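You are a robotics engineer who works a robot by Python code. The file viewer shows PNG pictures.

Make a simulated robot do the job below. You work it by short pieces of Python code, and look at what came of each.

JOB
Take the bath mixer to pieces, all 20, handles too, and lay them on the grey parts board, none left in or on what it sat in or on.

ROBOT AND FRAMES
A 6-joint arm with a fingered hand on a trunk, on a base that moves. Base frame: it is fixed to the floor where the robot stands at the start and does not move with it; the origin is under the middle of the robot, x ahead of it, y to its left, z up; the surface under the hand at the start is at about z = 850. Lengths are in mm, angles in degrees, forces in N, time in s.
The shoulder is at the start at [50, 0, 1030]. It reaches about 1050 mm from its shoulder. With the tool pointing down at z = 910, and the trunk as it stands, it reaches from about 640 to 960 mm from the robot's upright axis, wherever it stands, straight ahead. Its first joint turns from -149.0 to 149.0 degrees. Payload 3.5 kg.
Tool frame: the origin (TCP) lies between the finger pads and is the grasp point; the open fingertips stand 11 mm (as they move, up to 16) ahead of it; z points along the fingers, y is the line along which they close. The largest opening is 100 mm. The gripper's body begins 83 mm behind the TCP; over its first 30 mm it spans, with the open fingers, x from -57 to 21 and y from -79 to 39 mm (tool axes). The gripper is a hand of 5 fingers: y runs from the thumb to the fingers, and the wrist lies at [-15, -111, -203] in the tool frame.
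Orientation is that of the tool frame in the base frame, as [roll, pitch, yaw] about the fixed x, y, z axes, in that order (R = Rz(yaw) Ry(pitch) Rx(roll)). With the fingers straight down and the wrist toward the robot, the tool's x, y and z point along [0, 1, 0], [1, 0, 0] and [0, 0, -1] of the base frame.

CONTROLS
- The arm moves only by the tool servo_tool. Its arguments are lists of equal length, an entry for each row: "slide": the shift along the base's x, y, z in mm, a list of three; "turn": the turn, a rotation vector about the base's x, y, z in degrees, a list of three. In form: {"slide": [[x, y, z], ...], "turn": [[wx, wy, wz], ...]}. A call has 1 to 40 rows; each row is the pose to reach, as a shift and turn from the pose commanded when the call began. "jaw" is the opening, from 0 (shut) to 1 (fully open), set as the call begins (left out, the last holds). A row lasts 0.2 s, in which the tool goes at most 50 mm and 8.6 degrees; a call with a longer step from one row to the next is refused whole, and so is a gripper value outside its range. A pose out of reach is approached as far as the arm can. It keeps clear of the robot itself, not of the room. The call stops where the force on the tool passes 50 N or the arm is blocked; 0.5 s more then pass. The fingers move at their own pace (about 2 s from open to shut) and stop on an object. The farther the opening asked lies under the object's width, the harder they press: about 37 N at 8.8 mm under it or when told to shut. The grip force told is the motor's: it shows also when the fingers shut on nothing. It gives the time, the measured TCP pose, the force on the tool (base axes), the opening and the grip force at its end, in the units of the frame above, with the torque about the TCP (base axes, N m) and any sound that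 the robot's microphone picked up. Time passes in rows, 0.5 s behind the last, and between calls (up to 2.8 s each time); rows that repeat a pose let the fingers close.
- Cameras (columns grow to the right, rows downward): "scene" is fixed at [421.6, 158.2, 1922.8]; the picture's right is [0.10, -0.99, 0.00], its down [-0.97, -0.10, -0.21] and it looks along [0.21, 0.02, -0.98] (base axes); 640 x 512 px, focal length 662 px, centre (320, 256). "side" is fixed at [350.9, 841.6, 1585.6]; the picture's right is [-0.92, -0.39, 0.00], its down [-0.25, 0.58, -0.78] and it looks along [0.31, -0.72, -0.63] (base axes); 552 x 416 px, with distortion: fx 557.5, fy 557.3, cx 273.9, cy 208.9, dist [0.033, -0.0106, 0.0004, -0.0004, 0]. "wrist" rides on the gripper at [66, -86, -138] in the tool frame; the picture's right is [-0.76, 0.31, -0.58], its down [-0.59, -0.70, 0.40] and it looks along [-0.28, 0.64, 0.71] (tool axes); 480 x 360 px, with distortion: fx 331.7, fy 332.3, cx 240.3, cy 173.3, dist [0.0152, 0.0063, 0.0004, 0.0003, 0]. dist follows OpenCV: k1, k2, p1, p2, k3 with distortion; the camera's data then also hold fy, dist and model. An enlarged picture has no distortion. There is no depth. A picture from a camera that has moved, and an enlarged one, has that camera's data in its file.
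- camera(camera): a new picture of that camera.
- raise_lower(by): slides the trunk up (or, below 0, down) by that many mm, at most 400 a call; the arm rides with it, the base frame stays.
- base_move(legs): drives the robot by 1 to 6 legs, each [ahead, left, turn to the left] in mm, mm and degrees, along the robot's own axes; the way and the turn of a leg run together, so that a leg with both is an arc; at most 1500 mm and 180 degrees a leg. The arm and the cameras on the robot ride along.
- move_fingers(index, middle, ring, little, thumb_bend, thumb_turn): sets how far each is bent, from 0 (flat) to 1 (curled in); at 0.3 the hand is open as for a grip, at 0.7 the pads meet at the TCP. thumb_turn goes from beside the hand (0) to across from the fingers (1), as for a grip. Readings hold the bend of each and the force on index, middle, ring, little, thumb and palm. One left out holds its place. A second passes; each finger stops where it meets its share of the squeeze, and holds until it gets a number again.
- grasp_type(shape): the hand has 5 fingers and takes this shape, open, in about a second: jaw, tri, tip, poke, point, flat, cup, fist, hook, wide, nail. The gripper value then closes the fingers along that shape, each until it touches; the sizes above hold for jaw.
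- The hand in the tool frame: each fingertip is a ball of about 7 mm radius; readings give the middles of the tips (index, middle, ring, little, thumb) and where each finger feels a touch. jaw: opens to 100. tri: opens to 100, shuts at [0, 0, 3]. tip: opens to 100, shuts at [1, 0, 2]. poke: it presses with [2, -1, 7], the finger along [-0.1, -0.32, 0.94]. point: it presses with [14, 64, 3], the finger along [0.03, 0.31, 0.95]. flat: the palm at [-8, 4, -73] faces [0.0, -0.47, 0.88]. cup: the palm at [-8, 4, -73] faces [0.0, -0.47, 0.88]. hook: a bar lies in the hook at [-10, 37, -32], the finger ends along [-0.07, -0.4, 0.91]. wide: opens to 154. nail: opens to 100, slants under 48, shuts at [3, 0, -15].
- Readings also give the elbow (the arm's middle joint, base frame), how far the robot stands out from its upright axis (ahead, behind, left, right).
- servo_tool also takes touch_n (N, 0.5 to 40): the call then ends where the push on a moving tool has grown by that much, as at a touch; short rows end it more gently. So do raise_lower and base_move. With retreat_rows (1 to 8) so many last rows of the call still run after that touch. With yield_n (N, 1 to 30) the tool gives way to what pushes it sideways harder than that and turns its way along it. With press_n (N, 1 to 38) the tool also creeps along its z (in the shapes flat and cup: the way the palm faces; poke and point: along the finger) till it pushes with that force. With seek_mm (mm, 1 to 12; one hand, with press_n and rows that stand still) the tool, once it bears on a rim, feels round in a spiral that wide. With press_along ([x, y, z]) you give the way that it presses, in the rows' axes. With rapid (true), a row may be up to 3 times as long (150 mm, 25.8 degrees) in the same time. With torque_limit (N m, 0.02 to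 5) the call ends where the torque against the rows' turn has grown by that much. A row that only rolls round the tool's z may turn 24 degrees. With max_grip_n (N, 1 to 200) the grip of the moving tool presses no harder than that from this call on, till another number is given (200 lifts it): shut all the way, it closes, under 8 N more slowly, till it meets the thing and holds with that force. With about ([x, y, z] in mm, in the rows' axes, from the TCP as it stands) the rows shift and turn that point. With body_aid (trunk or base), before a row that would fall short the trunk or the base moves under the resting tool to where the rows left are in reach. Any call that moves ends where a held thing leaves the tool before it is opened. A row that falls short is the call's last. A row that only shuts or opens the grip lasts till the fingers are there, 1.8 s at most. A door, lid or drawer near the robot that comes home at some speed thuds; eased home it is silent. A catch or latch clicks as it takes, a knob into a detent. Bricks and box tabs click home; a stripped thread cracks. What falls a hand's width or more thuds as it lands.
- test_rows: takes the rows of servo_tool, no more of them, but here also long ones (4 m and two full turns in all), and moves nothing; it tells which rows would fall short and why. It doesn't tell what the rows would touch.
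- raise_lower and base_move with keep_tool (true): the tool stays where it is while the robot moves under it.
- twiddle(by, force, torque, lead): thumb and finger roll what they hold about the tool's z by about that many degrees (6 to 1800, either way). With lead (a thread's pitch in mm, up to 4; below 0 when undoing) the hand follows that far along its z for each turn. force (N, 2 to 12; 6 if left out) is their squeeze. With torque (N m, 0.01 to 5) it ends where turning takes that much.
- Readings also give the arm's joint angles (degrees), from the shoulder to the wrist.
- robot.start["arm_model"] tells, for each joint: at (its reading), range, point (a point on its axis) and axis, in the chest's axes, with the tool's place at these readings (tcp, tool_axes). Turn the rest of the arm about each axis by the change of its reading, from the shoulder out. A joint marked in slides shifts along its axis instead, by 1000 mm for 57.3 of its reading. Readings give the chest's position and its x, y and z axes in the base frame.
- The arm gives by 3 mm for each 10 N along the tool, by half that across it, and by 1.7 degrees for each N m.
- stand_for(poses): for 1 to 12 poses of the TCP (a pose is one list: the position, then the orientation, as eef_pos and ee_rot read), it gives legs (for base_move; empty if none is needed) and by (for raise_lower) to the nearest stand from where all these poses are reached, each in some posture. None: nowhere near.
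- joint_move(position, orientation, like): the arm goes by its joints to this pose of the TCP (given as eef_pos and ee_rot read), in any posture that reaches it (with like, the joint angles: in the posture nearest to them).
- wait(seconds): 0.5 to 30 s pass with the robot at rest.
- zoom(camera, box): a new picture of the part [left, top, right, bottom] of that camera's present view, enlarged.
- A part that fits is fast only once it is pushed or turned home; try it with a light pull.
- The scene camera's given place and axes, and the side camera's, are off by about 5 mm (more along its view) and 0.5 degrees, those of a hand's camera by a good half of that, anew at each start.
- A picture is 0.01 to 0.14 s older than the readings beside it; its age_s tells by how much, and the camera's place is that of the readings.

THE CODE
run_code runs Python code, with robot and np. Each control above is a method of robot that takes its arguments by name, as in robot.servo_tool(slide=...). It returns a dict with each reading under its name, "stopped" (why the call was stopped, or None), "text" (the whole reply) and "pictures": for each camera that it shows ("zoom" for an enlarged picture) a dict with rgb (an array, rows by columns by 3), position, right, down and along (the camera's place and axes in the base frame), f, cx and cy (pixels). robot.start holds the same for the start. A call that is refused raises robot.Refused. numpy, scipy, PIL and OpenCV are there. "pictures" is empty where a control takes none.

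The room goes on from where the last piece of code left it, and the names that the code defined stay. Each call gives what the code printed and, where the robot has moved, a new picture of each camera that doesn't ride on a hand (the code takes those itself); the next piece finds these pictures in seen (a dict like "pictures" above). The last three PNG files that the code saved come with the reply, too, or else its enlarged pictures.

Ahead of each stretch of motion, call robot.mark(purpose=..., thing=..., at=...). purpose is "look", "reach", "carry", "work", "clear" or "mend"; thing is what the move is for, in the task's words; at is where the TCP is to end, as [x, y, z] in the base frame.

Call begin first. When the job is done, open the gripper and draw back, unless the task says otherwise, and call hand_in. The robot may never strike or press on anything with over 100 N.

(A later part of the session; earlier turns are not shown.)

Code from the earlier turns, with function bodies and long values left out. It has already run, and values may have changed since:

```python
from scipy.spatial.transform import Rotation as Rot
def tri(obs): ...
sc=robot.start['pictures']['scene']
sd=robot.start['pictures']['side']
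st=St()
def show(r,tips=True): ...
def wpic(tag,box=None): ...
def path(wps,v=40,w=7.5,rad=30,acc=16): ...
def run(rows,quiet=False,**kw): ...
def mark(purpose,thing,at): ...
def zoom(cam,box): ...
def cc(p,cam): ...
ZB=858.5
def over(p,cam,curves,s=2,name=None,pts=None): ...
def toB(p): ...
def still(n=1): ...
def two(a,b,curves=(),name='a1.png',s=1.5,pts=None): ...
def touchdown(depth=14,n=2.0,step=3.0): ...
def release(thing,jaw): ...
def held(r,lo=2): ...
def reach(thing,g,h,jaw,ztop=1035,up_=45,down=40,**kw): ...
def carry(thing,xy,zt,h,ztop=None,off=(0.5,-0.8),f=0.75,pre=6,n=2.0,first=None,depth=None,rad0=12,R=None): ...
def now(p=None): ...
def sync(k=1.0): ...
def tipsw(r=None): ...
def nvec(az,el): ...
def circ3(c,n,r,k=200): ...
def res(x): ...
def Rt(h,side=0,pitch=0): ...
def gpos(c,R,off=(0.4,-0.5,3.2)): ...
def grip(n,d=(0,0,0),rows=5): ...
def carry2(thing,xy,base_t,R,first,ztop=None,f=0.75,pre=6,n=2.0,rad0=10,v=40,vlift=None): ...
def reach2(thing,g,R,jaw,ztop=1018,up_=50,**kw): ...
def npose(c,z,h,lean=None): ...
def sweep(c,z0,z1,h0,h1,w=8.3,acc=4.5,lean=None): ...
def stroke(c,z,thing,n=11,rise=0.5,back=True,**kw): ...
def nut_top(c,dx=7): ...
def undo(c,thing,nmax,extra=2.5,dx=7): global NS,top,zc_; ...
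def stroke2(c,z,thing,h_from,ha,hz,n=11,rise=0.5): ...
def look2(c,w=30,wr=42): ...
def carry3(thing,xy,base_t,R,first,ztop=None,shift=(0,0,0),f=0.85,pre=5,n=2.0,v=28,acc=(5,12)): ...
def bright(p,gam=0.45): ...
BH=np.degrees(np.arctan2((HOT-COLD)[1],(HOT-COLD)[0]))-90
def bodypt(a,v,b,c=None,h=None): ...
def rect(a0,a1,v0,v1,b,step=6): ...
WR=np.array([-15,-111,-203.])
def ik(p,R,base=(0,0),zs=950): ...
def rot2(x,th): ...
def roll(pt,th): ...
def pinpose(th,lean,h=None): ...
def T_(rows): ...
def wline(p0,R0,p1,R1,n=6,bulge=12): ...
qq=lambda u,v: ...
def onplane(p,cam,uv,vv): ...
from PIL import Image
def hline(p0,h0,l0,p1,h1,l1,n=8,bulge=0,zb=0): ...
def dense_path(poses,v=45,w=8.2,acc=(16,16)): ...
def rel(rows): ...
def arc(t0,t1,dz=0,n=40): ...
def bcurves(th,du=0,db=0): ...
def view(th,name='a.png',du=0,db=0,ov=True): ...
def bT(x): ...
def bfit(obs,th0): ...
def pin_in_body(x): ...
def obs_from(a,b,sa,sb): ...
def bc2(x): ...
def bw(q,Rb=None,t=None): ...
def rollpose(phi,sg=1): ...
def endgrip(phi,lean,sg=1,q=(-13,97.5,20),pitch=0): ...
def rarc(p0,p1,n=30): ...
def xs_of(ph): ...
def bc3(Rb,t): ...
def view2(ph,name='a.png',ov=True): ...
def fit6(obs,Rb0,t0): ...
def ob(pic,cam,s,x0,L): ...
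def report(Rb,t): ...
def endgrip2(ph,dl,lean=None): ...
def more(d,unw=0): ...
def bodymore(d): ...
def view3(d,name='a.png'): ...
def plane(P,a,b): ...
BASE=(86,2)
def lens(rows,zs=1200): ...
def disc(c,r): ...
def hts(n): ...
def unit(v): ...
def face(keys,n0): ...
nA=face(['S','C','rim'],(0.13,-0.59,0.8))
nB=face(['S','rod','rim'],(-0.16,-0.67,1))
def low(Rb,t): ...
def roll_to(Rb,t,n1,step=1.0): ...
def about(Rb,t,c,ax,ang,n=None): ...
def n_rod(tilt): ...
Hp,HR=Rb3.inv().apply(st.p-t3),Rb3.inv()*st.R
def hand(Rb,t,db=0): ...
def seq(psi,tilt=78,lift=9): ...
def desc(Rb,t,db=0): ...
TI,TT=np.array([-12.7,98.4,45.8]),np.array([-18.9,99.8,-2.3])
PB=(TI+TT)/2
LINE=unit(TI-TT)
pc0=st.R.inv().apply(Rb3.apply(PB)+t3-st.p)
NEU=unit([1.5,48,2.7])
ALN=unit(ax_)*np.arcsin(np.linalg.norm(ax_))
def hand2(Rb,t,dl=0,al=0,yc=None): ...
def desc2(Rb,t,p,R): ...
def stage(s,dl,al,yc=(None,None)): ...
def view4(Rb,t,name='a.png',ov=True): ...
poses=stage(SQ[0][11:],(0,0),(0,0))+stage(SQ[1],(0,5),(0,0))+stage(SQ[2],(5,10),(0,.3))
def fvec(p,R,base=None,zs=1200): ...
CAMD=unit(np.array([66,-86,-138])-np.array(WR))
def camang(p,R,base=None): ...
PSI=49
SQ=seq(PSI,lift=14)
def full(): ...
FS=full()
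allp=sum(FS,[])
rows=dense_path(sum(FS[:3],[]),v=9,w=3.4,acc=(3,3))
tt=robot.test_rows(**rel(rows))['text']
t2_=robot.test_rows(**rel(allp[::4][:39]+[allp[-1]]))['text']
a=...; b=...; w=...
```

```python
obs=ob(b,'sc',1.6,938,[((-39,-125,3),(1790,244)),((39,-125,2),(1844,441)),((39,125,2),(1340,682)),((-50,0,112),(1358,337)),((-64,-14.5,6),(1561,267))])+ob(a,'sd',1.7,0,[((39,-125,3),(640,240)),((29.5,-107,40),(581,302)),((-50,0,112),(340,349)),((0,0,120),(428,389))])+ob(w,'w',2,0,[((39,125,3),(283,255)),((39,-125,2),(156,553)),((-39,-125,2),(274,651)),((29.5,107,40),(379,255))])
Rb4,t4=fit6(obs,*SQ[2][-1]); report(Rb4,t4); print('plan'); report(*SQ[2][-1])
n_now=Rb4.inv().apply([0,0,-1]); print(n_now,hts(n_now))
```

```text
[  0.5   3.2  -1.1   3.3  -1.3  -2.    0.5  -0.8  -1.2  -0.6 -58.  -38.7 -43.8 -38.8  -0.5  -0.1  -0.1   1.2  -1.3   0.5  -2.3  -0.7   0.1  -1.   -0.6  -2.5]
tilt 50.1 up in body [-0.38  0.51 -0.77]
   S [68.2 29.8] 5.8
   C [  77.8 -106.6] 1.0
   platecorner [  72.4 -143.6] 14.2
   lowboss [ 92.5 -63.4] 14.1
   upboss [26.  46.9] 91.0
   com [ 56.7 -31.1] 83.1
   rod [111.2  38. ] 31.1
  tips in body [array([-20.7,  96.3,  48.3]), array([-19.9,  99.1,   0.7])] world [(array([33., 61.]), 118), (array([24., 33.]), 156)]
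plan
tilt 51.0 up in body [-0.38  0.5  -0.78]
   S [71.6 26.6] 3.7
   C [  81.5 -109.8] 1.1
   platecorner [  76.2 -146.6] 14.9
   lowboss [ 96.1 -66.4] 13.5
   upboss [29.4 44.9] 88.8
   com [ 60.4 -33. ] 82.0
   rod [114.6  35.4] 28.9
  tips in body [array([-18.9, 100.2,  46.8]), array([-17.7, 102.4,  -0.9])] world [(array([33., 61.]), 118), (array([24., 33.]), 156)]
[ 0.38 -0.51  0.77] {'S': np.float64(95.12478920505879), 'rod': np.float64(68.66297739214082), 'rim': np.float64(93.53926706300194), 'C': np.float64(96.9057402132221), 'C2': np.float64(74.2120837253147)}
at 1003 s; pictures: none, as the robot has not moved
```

```python
obs=ob(b,'sc',1.6,938,[((-39,-125,3),(1790,244)),((39,-125,2),(1844,441)),((39,125,2),(1340,682)),((-50,0,112),(1358,337)),((-64,-14.5,6),(1561,267))])+ob(a,'sd',1.7,0,[((39,125,3),(640,240)),((29.5,107,40),(581,302)),((-50,0,112),(340,349)),((0,0,120),(428,389))])+ob(w,'w',2,0,[((39,125,3),(283,255)),((39,-125,2),(156,553)),((-39,-125,2),(274,651)),((29.5,107,40),(379,255))])
Rb4,t4=fit6(obs,*SQ[2][-1]); report(Rb4,t4)
n_now=Rb4.inv().apply([0,0,-1]); print(n_now,hts(n_now)); print(now()[0],st.p,st.last['eef_pos'])
z=zoom('side',[215,245,285,298]); over(z,'sd',[],2,'a.png')
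```

```text
[ 0.5  1.3 -0.5  1.2 -0.7 -1.8  0.8 -1.3 -1.6 -1.3 -1.1 -0.7  0.4  0.3 -1.1  0.1 -0.7  1.1 -1.9  0.  -1.5  0.8  1.2  0.1 -1.4 -2.6]
tilt 50.5 up in body [-0.39  0.5  -0.77]
   S [69.1 29. ] 4.8
   C [  79.8 -107.4] 1.2
   platecorner [  74.6 -144.3] 14.6
   lowboss [ 94.1 -64. ] 14.1
   upboss [26.2 46.4] 89.7
   com [ 57.7 -31.3] 82.6
   rod [111.9  37.8] 30.4
  tips in body [array([-21.3,  97.1,  47.3]), array([-20.4,  99.7,  -0.4])] world [(array([33., 61.]), 118), (array([24., 33.]), 156)]
[ 0.39 -0.5   0.77] {'S': np.float64(95.5903296388032), 'rod': np.float64(68.9462987676614), 'rim': np.float64(93.05750799064995), 'C': np.float64(96.24387657209395), 'C2': np.float64(73.3634050708587)}
[ 635.21  227.8  1010.53] [ 634.62  224.98 1010.29] [634.7, 226.7, 1012.1]
at 1003 s; pictures: a.png
```

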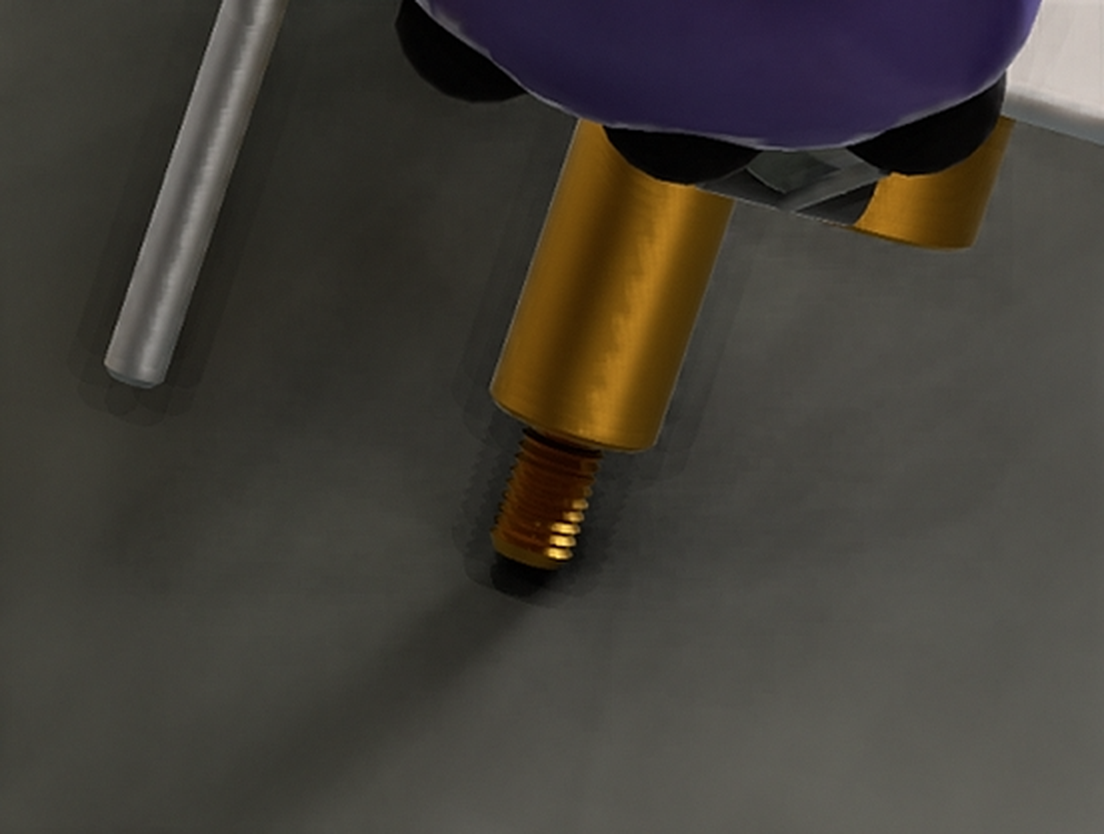

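```python
def rebase(Rb,t):
    global TI,TT,PB,LINE,pc0,HR,ALN
    tp=np.array(st.last['fingertips']); p,R=now()
    TI,TT=[Rb.inv().apply(p+R.apply(tp[i])-t) for i in (0,4)]; PB=(TI+TT)/2; LINE=unit(TI-TT)
    HR=Rb.inv()*st.R; pc0=st.R.inv().apply(Rb.apply(PB)+t-st.p)
    v_=HR.apply(NEU); ax_=np.cross(v_,LINE); ALN=unit(ax_)*np.arcsin(np.linalg.norm(ax_)); print('PB',PB,'pc0',pc0,'align',np.degrees(ALN),'-z in body',HR.apply([0,0,-1]))
rebase(Rb4,t4)
r1=roll_to(Rb4,t4,nA); r2=roll_to(*r1[-1],nB)
poses=stage(r1,(0,7),(0,.35))+stage(r2,(7,24),(.35,1))
poses=[(p+[0,0,-2.5*min(1,(i+1)/12)],R) for i,(p,R) in enumerate(poses)]
print(desc2(*r2[-1],*poses[-1]),min(camang(*q) for q in poses))
rows=dense_path(poses,v=6,w=3,acc=(3,2)); print(len(rows),lens(rows))
tt=robot.test_rows(**rel(rows))['text']; print(tt.split('\n')[0])
if tt.startswith('every row'):
    mark('work','mixer body',rows[-1][0])
    r=run(rows+[rows[-1]]*2)
    a,b,w=view4(*r2[-1])
```

```text
PB [-20.81  98.4   23.49] pc0 [ 0.56 18.59 -0.7 ] align [  1.72 -13.8   -0.7 ] -z in body [-0.15  0.99 -0.  ]
tilt 54 S([71, 29], 4) lb([99, -63], 10) ub([77, 58], 96) | knuckle([70, 116], 123) little([115, 147], 144) back([108, 166], 184) wrist([66, 143], 357) ik[614.   1.  88.] 41.64773879142278
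16 L 536..614 j6 max 88
every row is in reach
t 1007.0 pos [709.4, 252.9, 1008.9] rot [-125.8, 2.7, -145.7] F [-1.6, -1.2, -1.7] M [-0.28, 0.19, 0.04] open 31.5 grip 37.0 stop None
   ff [28.1, 0.0, 0.1, 0.0, 26.8, 0.0] tips [[0.1, 38.3, 1.9], [-7.8, -16.4, -48.7], [-23.9, -18.9, -55.0], [-31.9, -16.8, -63.3], [3.2, -10.3, 0.4]]
   | mean force: [-1.34, -1.37, -1.3]
   | touch: [[0.0, 35.0, -0.7], -, -, -, [2.3, -5.3, 0.2]]
   | joints allow a turn about the tool's z of: [210.0, -50.0]
at 1007 s; pictures: scene, side, a.png, b.png
```

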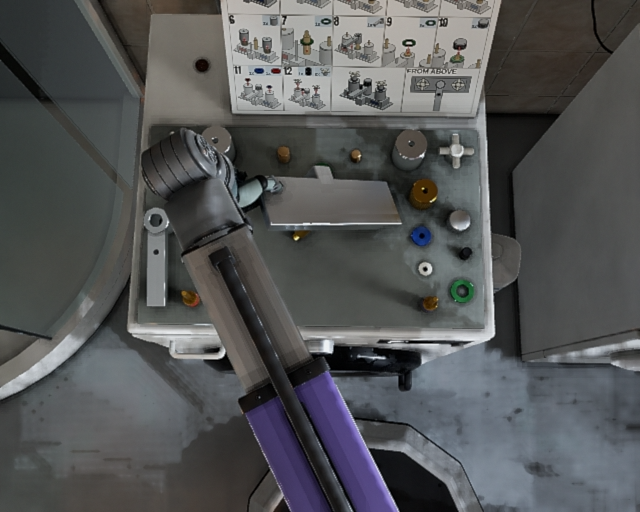

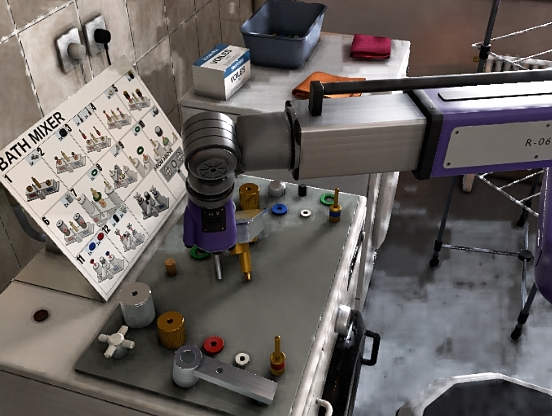

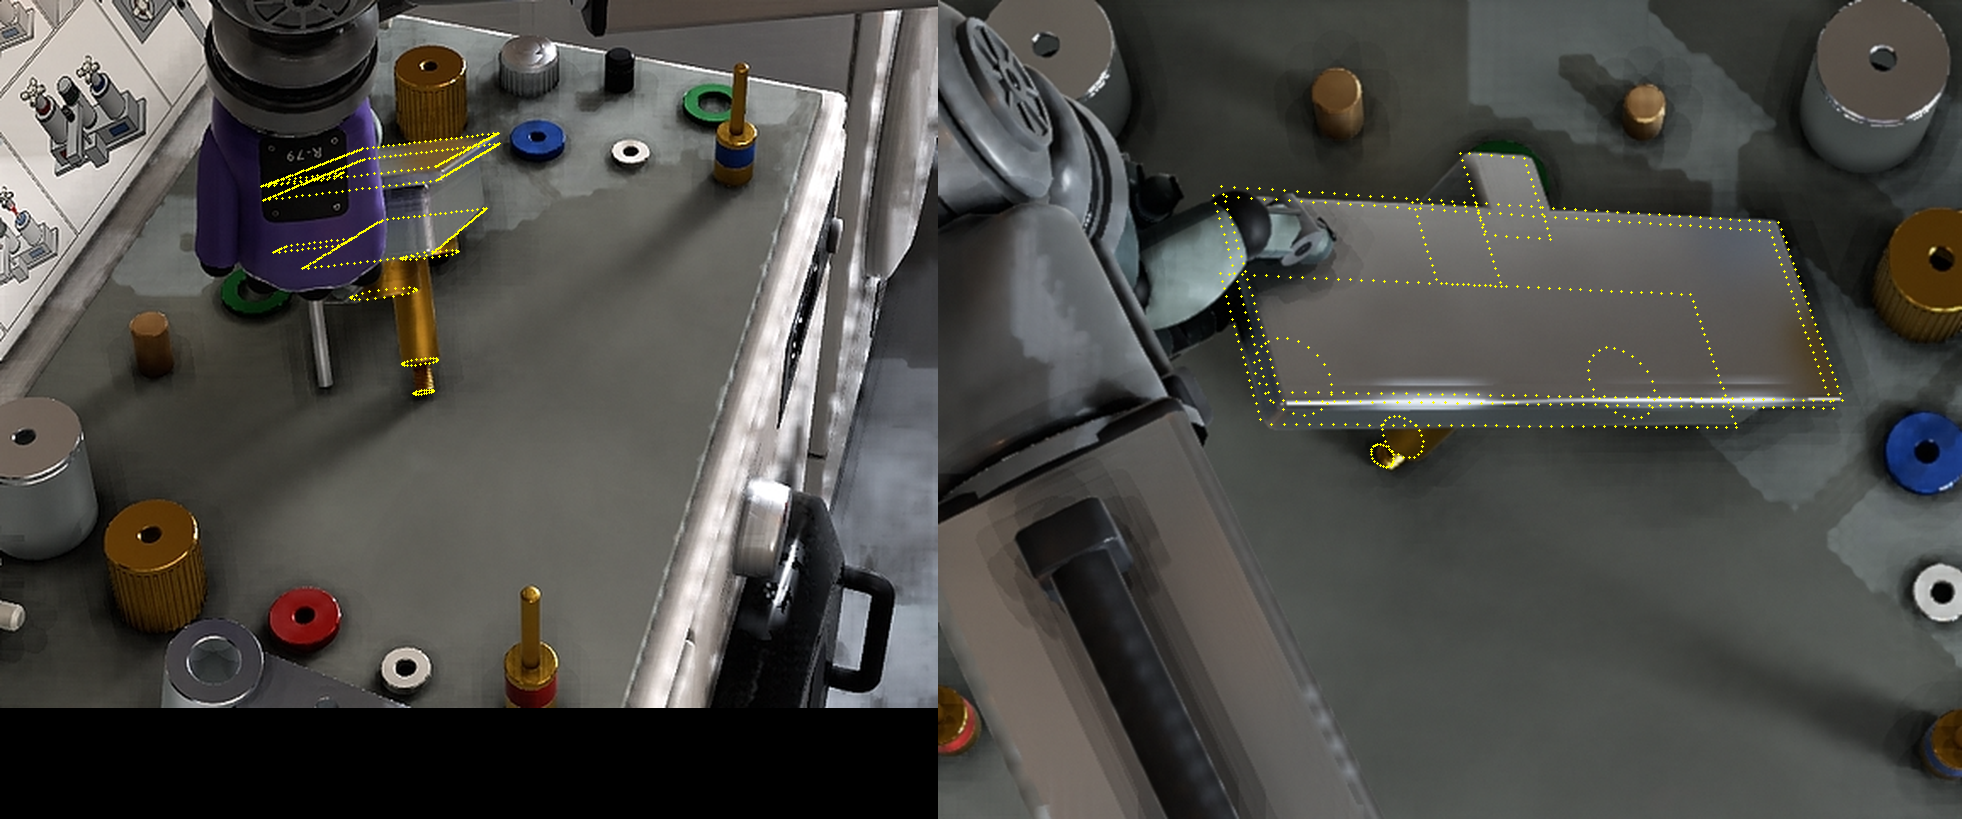

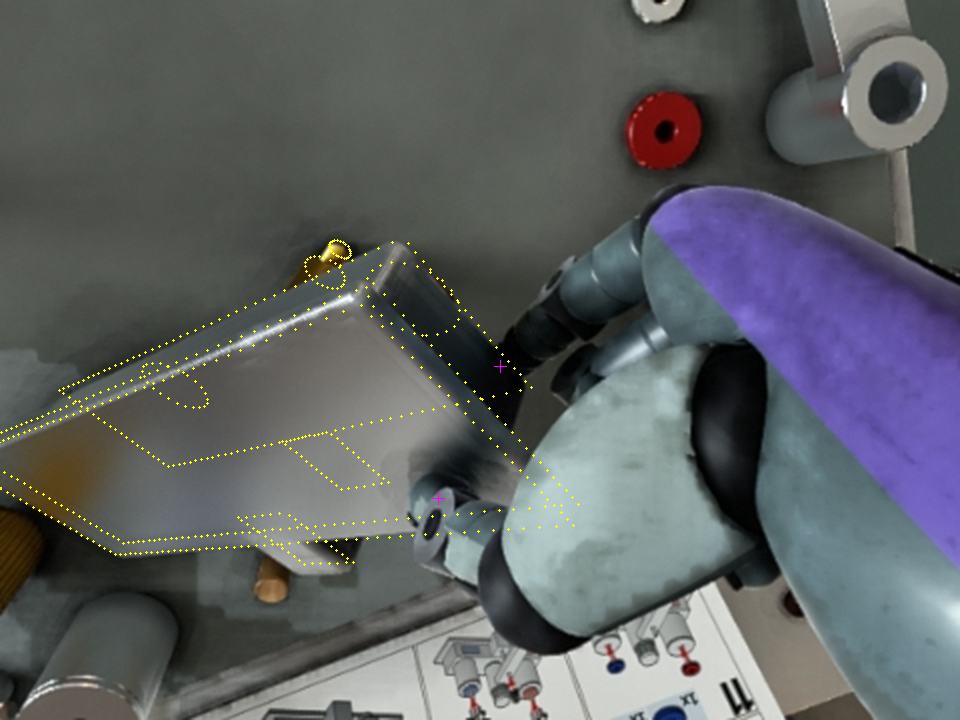

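```python
obs=ob(b,'sc',1.6,938,[((-39,-125,3),(1778,223)),((39,-125,3),(1841,402)),((39,125,3),(1281,404)),((29.5,107,40),(1268,427)),((-64,-14.5,6),(1529,158)),((-64,14.5,6),(1464,154))])+ob(a,'sd',1.7,0,[((39,-125,3),(499,140)),((39,125,3),(428,185)),((-50,0,112),(325,385)),((0,0,120),(425,391))])+ob(w,'w',2,0,[((39,125,3),(358,295)),((-39,-125,2),(117,553)),((29.5,107,40),(398,246))])
Rb5,t5=fit6(obs,*r2[-1]); report(Rb5,t5)
n_now=Rb5.inv().apply([0,0,-1]); print(n_now,hts(n_now)); print(now()[0],st.p,st.last['eef_pos'])
z=zoom('side',[205,245,275,298]); over(z,'sd',[],2,'a.png')
z=wpic('z',[160,110,320,230]); Image.fromarray(np.clip(z['rgb'].astype(float)*1.7,0,255).astype(np.uint8)).resize((1100,825)).save('b.png')
```

```text
[ 0.4  0.6  0.8 -0.   0.  -2.2  0.1 -0.7  0.1 -0.   0.5 -0.2 -0.6 -0.7  4.3 -4.  -0.1  1.1 -0.9  0.9  1.  -0.3  0.3 -0.3 -0.4 -2.3]
tilt 54.1 up in body [ 0.15  0.57 -0.81]
   S [71.9 26.8] 0.8
   C [  83.2 -109.3] 9.2
   platecorner [  86.6 -144. ] 27.9
   lowboss [100.8 -65.2] 7.7
   upboss [77.3 56. ] 92.8
   com [103.  -23.1] 80.5
   rod [121.5  37. ] -0.0
  tips in body [array([-22.7, 101.8,  43.7]), array([-17.5, 102. ,  -4.7])] world [(array([99., 76.]), 117), (array([108.,  50.]), 157)]
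[-0.15 -0.57  0.81] {'S': np.float64(99.95485923852543), 'rod': np.float64(99.81582288521496), 'rim': np.float64(99.34553399425803), 'C': np.float64(88.82333042768784), 'C2': np.float64(97.48192602784125)}
[ 709.75  253.75 1007.73] [ 710.6   250.67 1005.56] [709.4, 252.9, 1008.9]
at 1007 s; pictures: a.png, b.png
```

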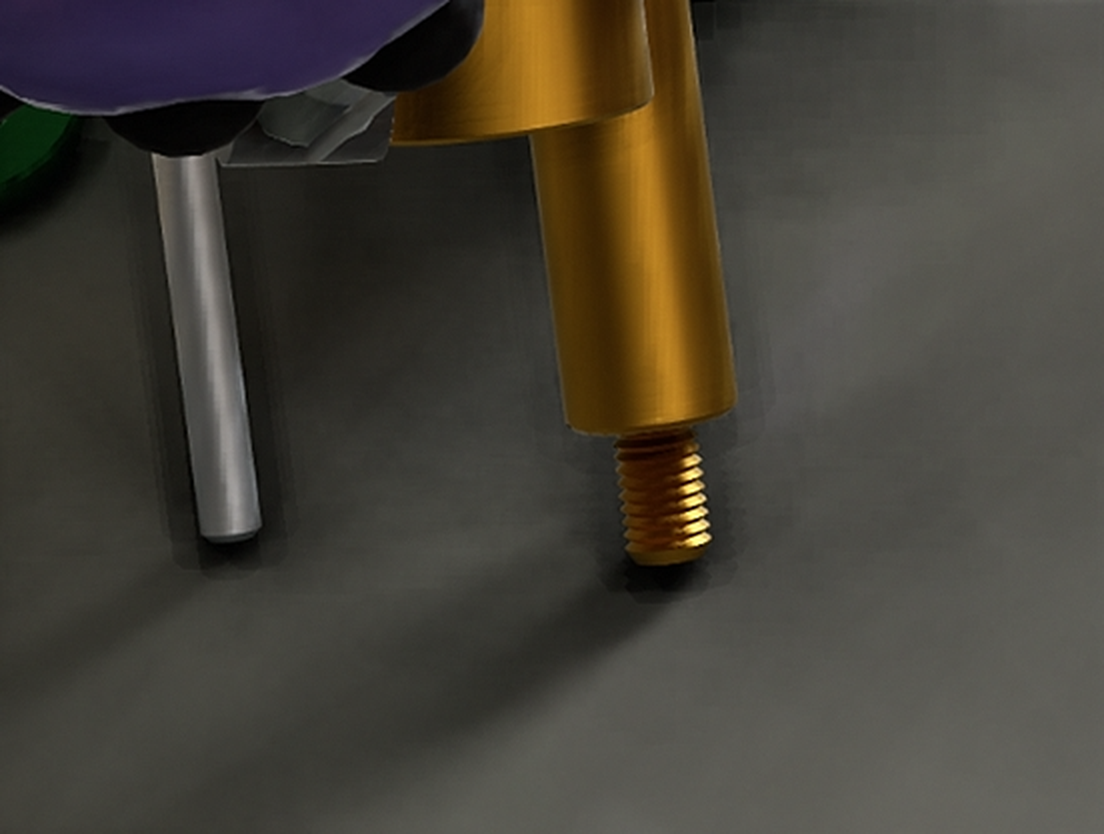

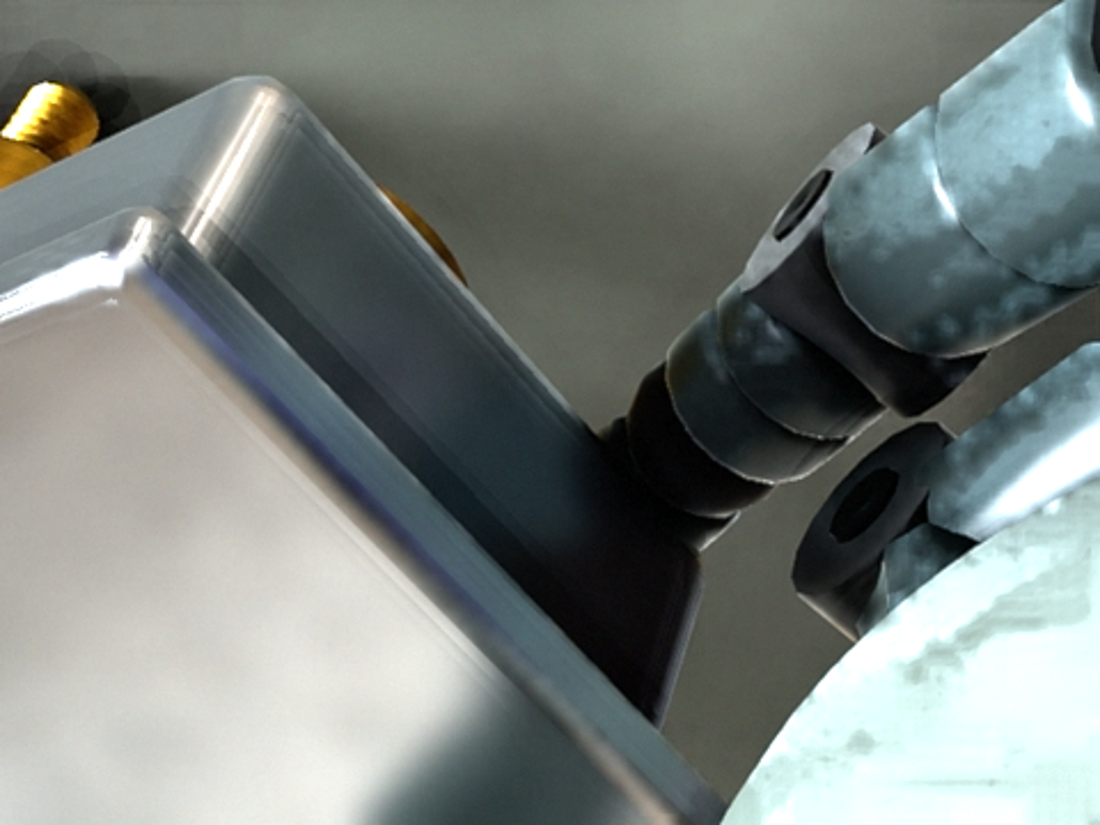

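```python
print(st.last['bend'])
def seat(Rb,t,q,lean,yc=0):
    Rt_=Rot.from_matrix(np.array([[0,1,0],[0,0,1],[1,0,0]]).T)
    R=Rb*Rt_*Rot.from_euler('y',-lean,degrees=True)
    return Rb.apply(q)+t-R.apply([0.3,yc,3]),R
gS,RS=seat(Rb5,t5,(-12,99,20.5),117)
mark('work','mixer body',gS)
r=robot.move_fingers(index=0.38,thumb_bend=0.47); st.last=r; show(r); print(r['bend'])
print(now()[0],st.p,gS,np.degrees((RS*st.R.inv()).as_rotvec()),camang(gS,RS))
a,b,w=view4(Rb5,t5)
```

```text
[0.46, 1.0, 1.0, 1.0, 0.64, 1.0]
t 1008.3 pos [710.1, 251.7, 1007.3] rot [-125.8, 2.9, -145.7] F [0.3, -0.4, 0.2] M [0.01, 0.02, -0.01] open 68.9 grip 0.0 stop None
   ff [0.0, 0.0, 0.0, 0.1, 0.1, 0.1] tips [[5.7, 46.3, 2.1], [-7.8, -16.4, -48.7], [-23.9, -18.9, -55.0], [-31.9, -16.8, -63.3], [-1.3, -35.5, 3.3]]
   | mean force: [-0.43, 0.08, -0.93]
[0.37, 1.0, 1.0, 1.0, 0.42, 1.0]
[ 708.67  252.36 1006.48] [ 710.6   250.67 1005.56] [696.02 256.05 996.13] [ 2.23 -4.31 10.04] 54.276540589148304
at 1008 s; pictures: scene, side, a.png, b.png
```

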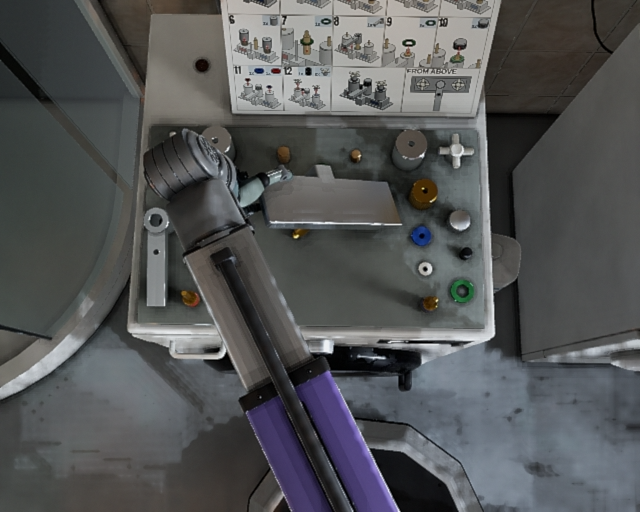

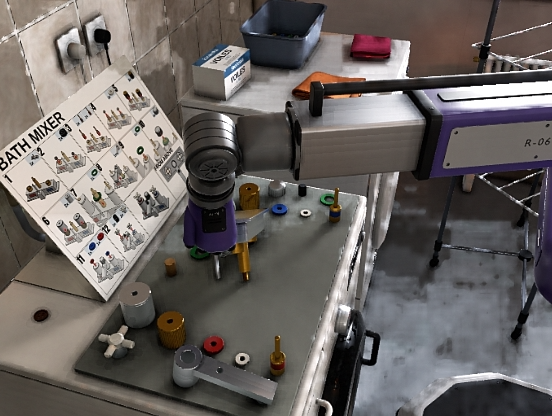

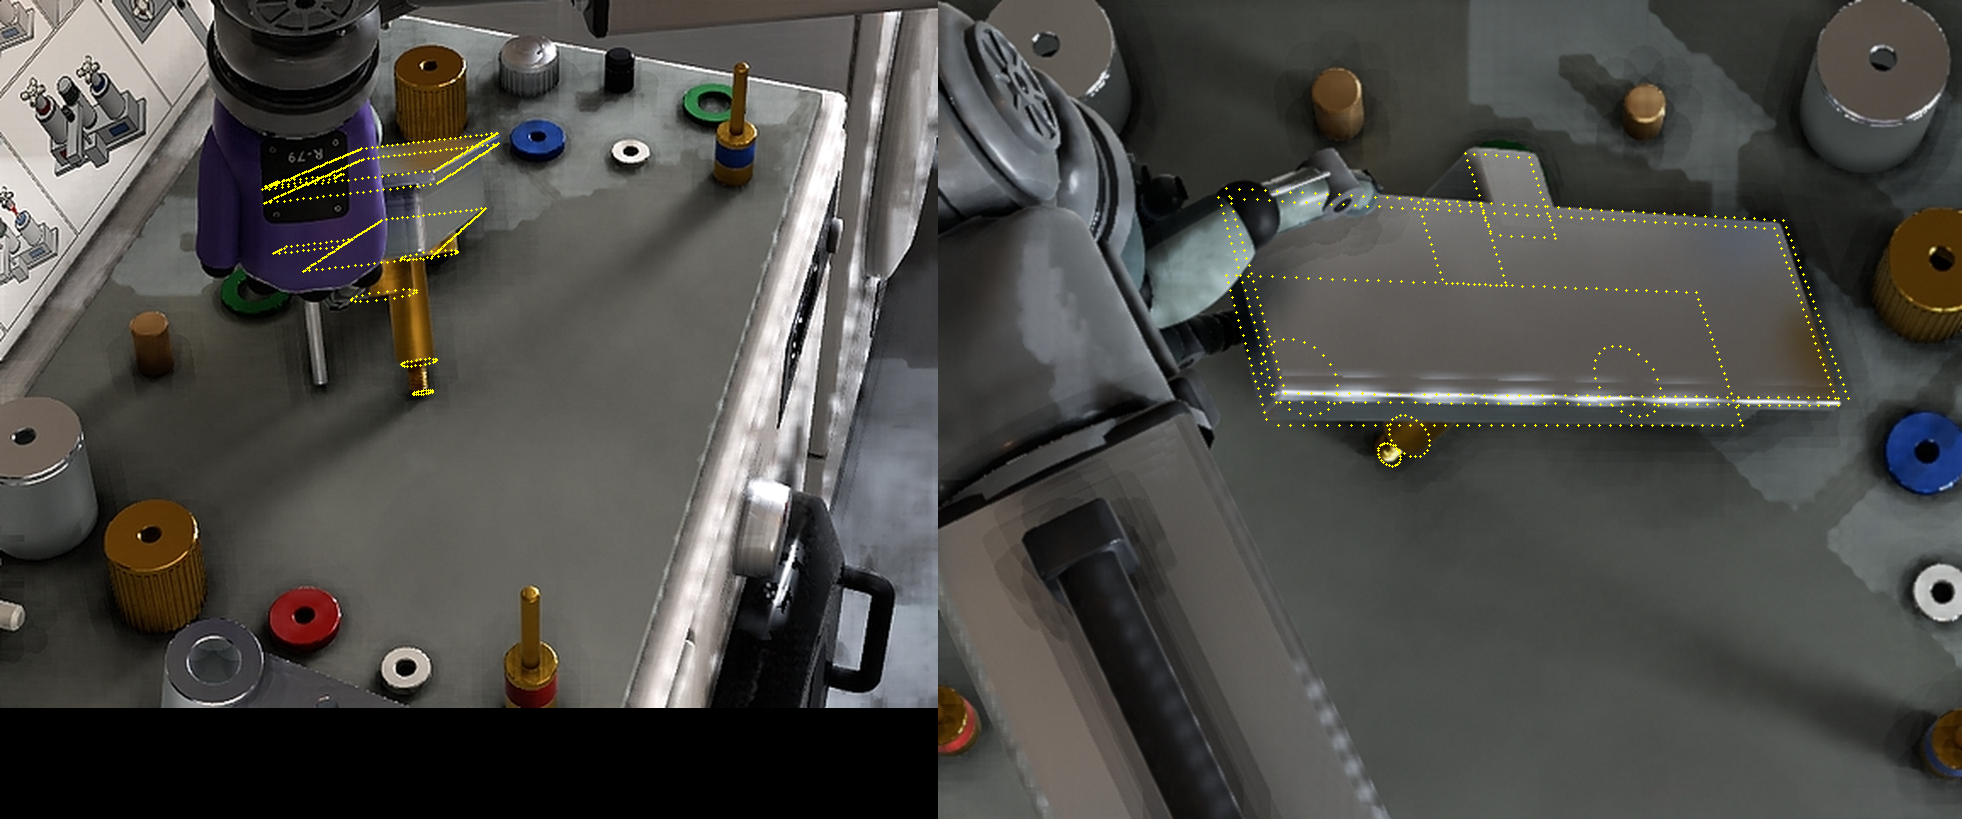

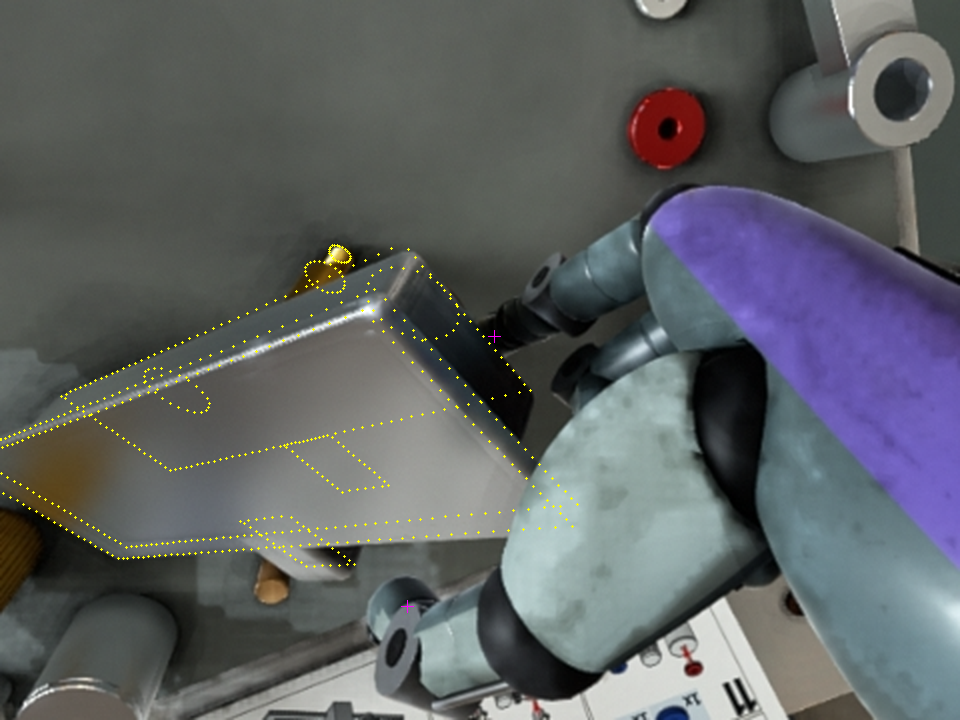

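```python
obs=ob(b,'sc',1.6,938,[((-39,-125,3),(1780,225)),((39,-125,3),(1839,404)),((39,125,3),(1274,394)),((29.5,107,40),(1263,416)),((-64,-14.5,6),(1534,153)),((-64,14.5,6),(1469,148))])+ob(a,'sd',1.7,0,[((39,-125,3),(499,140)),((39,125,3),(419,185)),((-50,0,112),(320,383)),((0,0,120),(421,391))])+ob(w,'w',2,0,[((39,125,3),(376,304)),((-39,-125,2),(121,556)),((29.5,107,40),(414,253))])
Rb5,t5=fit6(obs,Rb5,t5); report(Rb5,t5)
sync()
gS,RS=seat(Rb5,t5,(-14,99.5,20.5),117)
r=run(path([(gS,RS)],v=10,w=4,acc=6),quiet=True); show(r)
if np.linalg.norm(r['contact_force'])<3:
    r=grip(40); print(r['bend'],r['shape'])
    a,b,w=view4(Rb5,t5); rebase(Rb5,t5); print(TI,TT)
```

```text
[ 0.8 -0.1  1.  -0.   0.7 -0.8  0.4  0.6 -0.6  0.4 -0.4  0.3 -0.1 -0.2  5.7 -2.3 -0.6  1.4 -2.1  1.3  2.5  0.5 -1.1  0.1 -0.2 -0.9]
tilt 54.5 up in body [ 0.14  0.56 -0.81]
   S [75.1 27.6] 0.0
   C [  83.4 -108.7] 8.9
   platecorner [  85.9 -143.5] 27.7
   lowboss [102. -65.] 7.4
   upboss [80.3 57. ] 92.0
   com [104.5 -22.8] 80.1
   rod [124.9  36.7] -0.4
  tips in body [array([-13. ,  99. ,  52.5]), array([-18.4,  98.9, -29.4])] world [(array([91., 77.]), 109), (array([118.,  36.]), 175)]
t 1009.4 pos [702.6, 259.0, 994.3] rot [-124.6, 7.8, -137.0] F [0.8, 0.5, -0.5] M [0.03, 0.02, -0.01] open 68.4 grip 0.0 stop None
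   ff [0.0, 0.0, 0.0, 0.0, 0.1, 0.0] tips [[5.7, 46.3, 2.1], [-7.8, -16.4, -48.7], [-23.9, -18.9, -55.0], [-31.9, -16.8, -63.3], [-1.3, -35.5, 3.3]]
   | joints allow a turn about the tool's z of: [60.0, -80.0]
t 1012.4 pos [702.2, 257.5, 995.9] rot [-124.6, 7.8, -136.9] F [0.4, -1.8, 1.0] M [-0.02, 0.05, 0.01] open 31.7 grip 36.5 stop None
   ff [29.5, 0.0, 0.0, 0.1, 29.6, 0.0] tips [[0.5, 21.8, 4.1], [-8.7, -15.6, -40.9], [-23.4, -19.5, -47.7], [-30.9, -17.3, -58.3], [-1.2, -26.1, 2.2]]
   | mean force: [-0.32, 1.4, -0.45]
   | touch: [[0.9, 17.9, 3.5], -, -, -, [-0.8, -22.0, 2.3]]
   | joints allow a turn about the tool's z of: [60.0, -80.0]
[0.58, 0.97, 0.98, 1.0, 0.55, 1.0] tip
PB [-15.8   99.69  19.54] pc0 [-1.39 -0.96  3.65] align [-0.63  0.28  0.02] -z in body [ 0.45  0.89 -0.  ]
[-15.63  98.42  43.49] [-15.97 100.97  -4.41]
at 1012 s; pictures: scene, side, a.png, b.png
```

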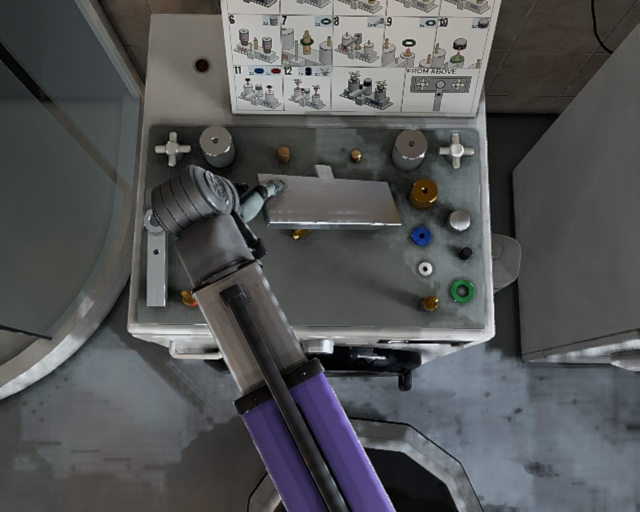

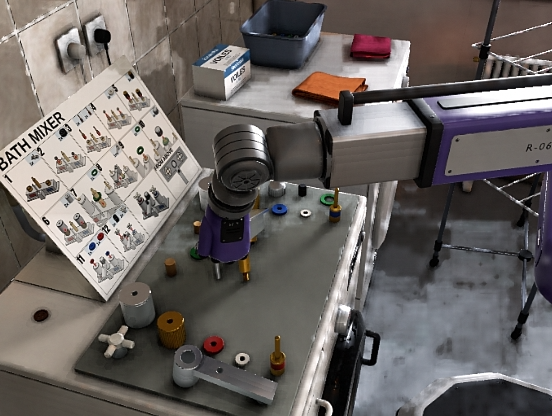

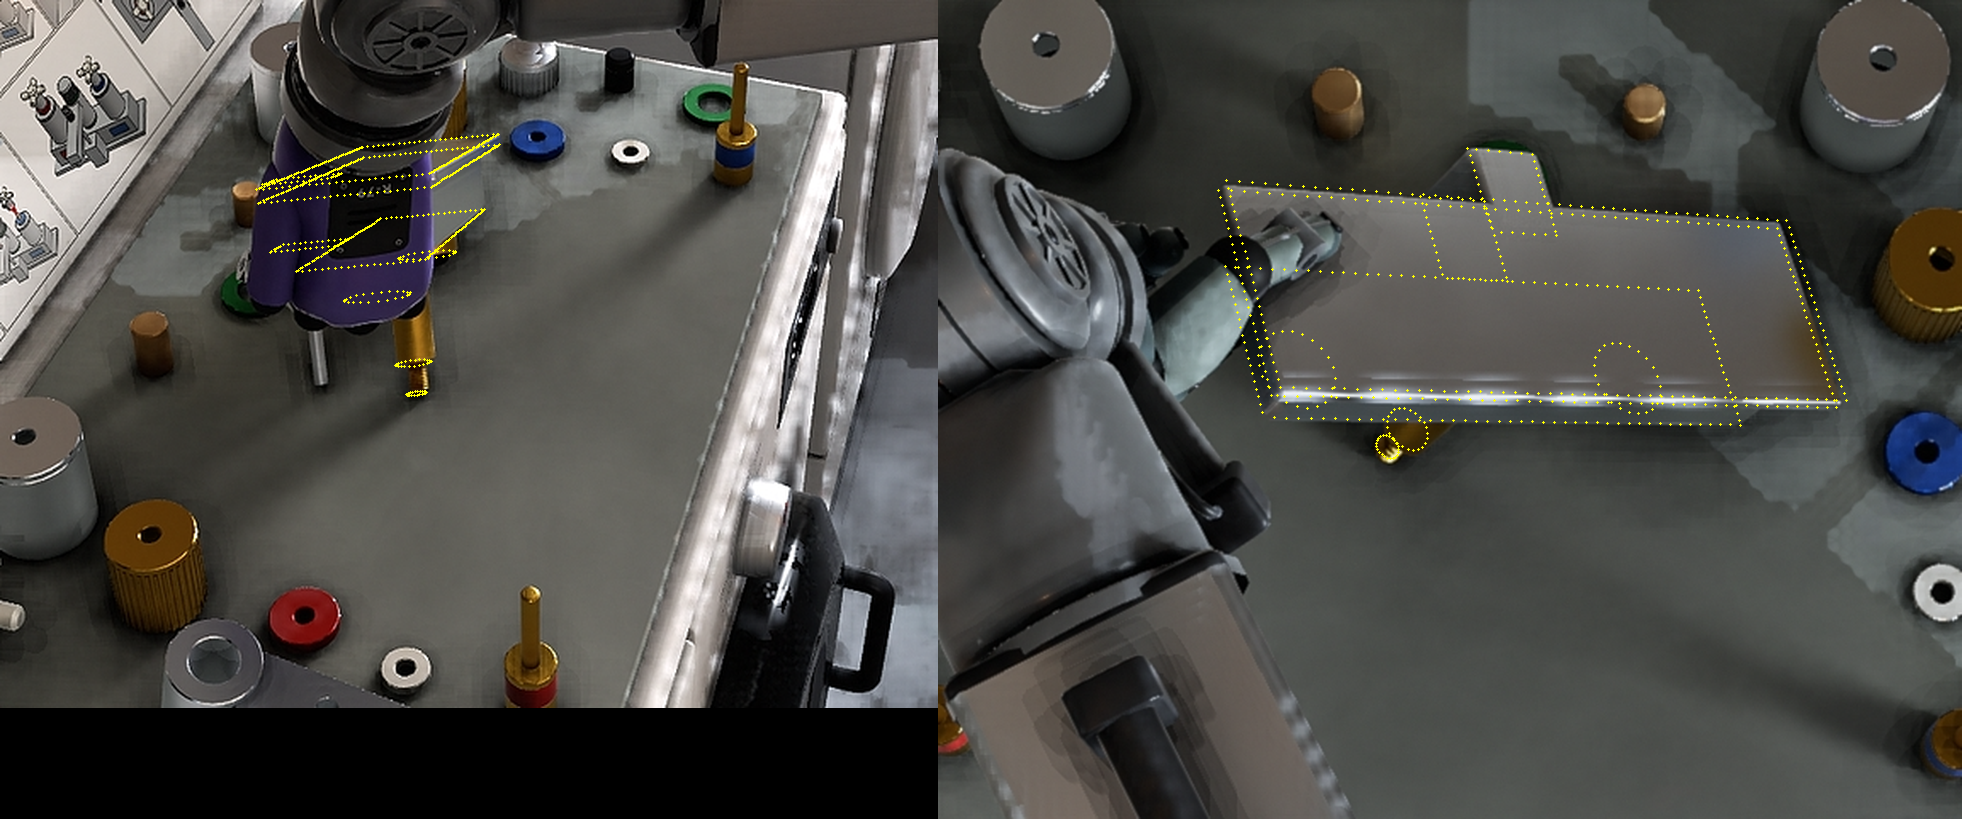

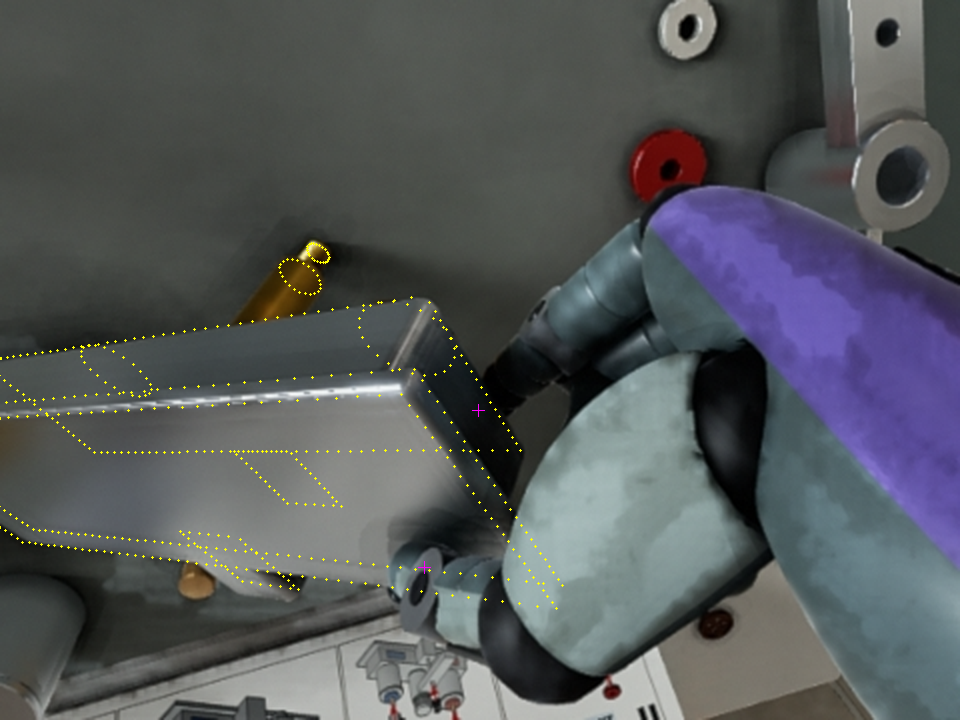

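```python
HUB,e=tri([(cc(sc,'sc'),(156,220)),(cc(sd,'sd'),(187,357))]); print('hub top',toB(HUB),HUB[2]-ZB,e)
r3=roll_to(Rb5,t5,n_rod(80),step=0.5)
tl3=np.array([np.degrees(np.arcsin(-Rb.apply([0,0,1])[2])) for Rb,t in r3])
def at_tilt(x): return r3[int(np.argmin(abs(tl3-x)))]
for x in (60,66,72,76,80): print(desc2(*at_tilt(x),*hand2(*at_tilt(x),0,0,-10)),int(camang(*hand2(*at_tilt(x),0,0,-10))))
n66=int(np.argmin(abs(tl3-66)))
poses=[hand2(Rb5,t5,0,0,y) for y in (-2,-3,-4,-5,-6)]+stage(r3[:8],(0,0),(0,0),(-6,-10))+stage(r3[8:n66+1],(0,0),(0,0),(-10,-10))
rows=dense_path(poses,v=4,w=1.7,acc=(2,2)); print(len(rows),lens(rows))
tt=robot.test_rows(**rel(rows))['text']; print(tt.split('\n')[0])
if tt.startswith('every row'):
    mark('work','mixer body',hand2(*at_tilt(76),0,0,-8)[0])
    r=run(rows+[rows[-1]]*2)
    a,b,w=view4(*at_tilt(66))
```

```text
hub top [ 83.08 245.57] 55.54168686013804 [0.8, 0.8]
tilt 60 S([75, 28], 0) lb([102, -63], 17) ub([79, 67], 88) | knuckle([49, 134], 93) little([86, 173], 115) back([72, 193], 152) wrist([17, 176], 322) ik[585.  -2.  80.] 51
tilt 66 S([75, 28], -1) lb([101, -61], 26) ub([77, 76], 83) | knuckle([47, 143], 80) little([84, 184], 99) back([70, 208], 134) wrist([11, 208], 303) ik[597.  -4.  82.] 49
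tilt 72 S([75, 28], -1) lb([100, -57], 37) ub([75, 86], 77) | knuckle([46, 152], 65) little([82, 195], 80) back([67, 223], 111) wrist([4, 243], 278) ik[612.  -6.  84.] 46
tilt 76 S([75, 28], -2) lb([100, -53], 44) ub([74, 92], 71) | knuckle([45, 157], 53) little([81, 201], 65) back([65, 232], 93) wrist([0, 267], 257) ik[625.  -8.  86.] 44
tilt 80 S([75, 28], -2) lb([99, -47], 54) ub([72, 100], 63) | knuckle([44, 163], 36) little([80, 208], 43) back([63, 242], 68) wrist([-5, 296], 224) ik[643. -11.  88.] 41
12 L 574..597 j6 max 82
every row is in reach
t 1015.3 pos [691.7, 287.1, 980.6] rot [-113.1, 2.2, -135.7] F [2.3, -5.8, 11.5] M [-0.22, -0.18, -0.05] open 27.9 grip 36.9 stop None
   ff [25.9, 0.0, 0.0, 0.0, 38.9, 0.1] tips [[1.2, 15.8, 3.3], [-7.8, -14.3, -49.0], [-23.1, -18.9, -55.2], [-32.4, -16.6, -62.0], [-0.5, -31.8, 3.2]]
   | mean force: [2.0, -5.93, 11.97]
   | touch: [[0.0, 11.1, 3.0], -, -, -, [-0.4, -27.6, 2.8]]
   | joints allow a turn about the tool's z of: [210.0, -60.0]
   | heard: thud
at 1015 s; pictures: scene, side, a.png, b.png
```

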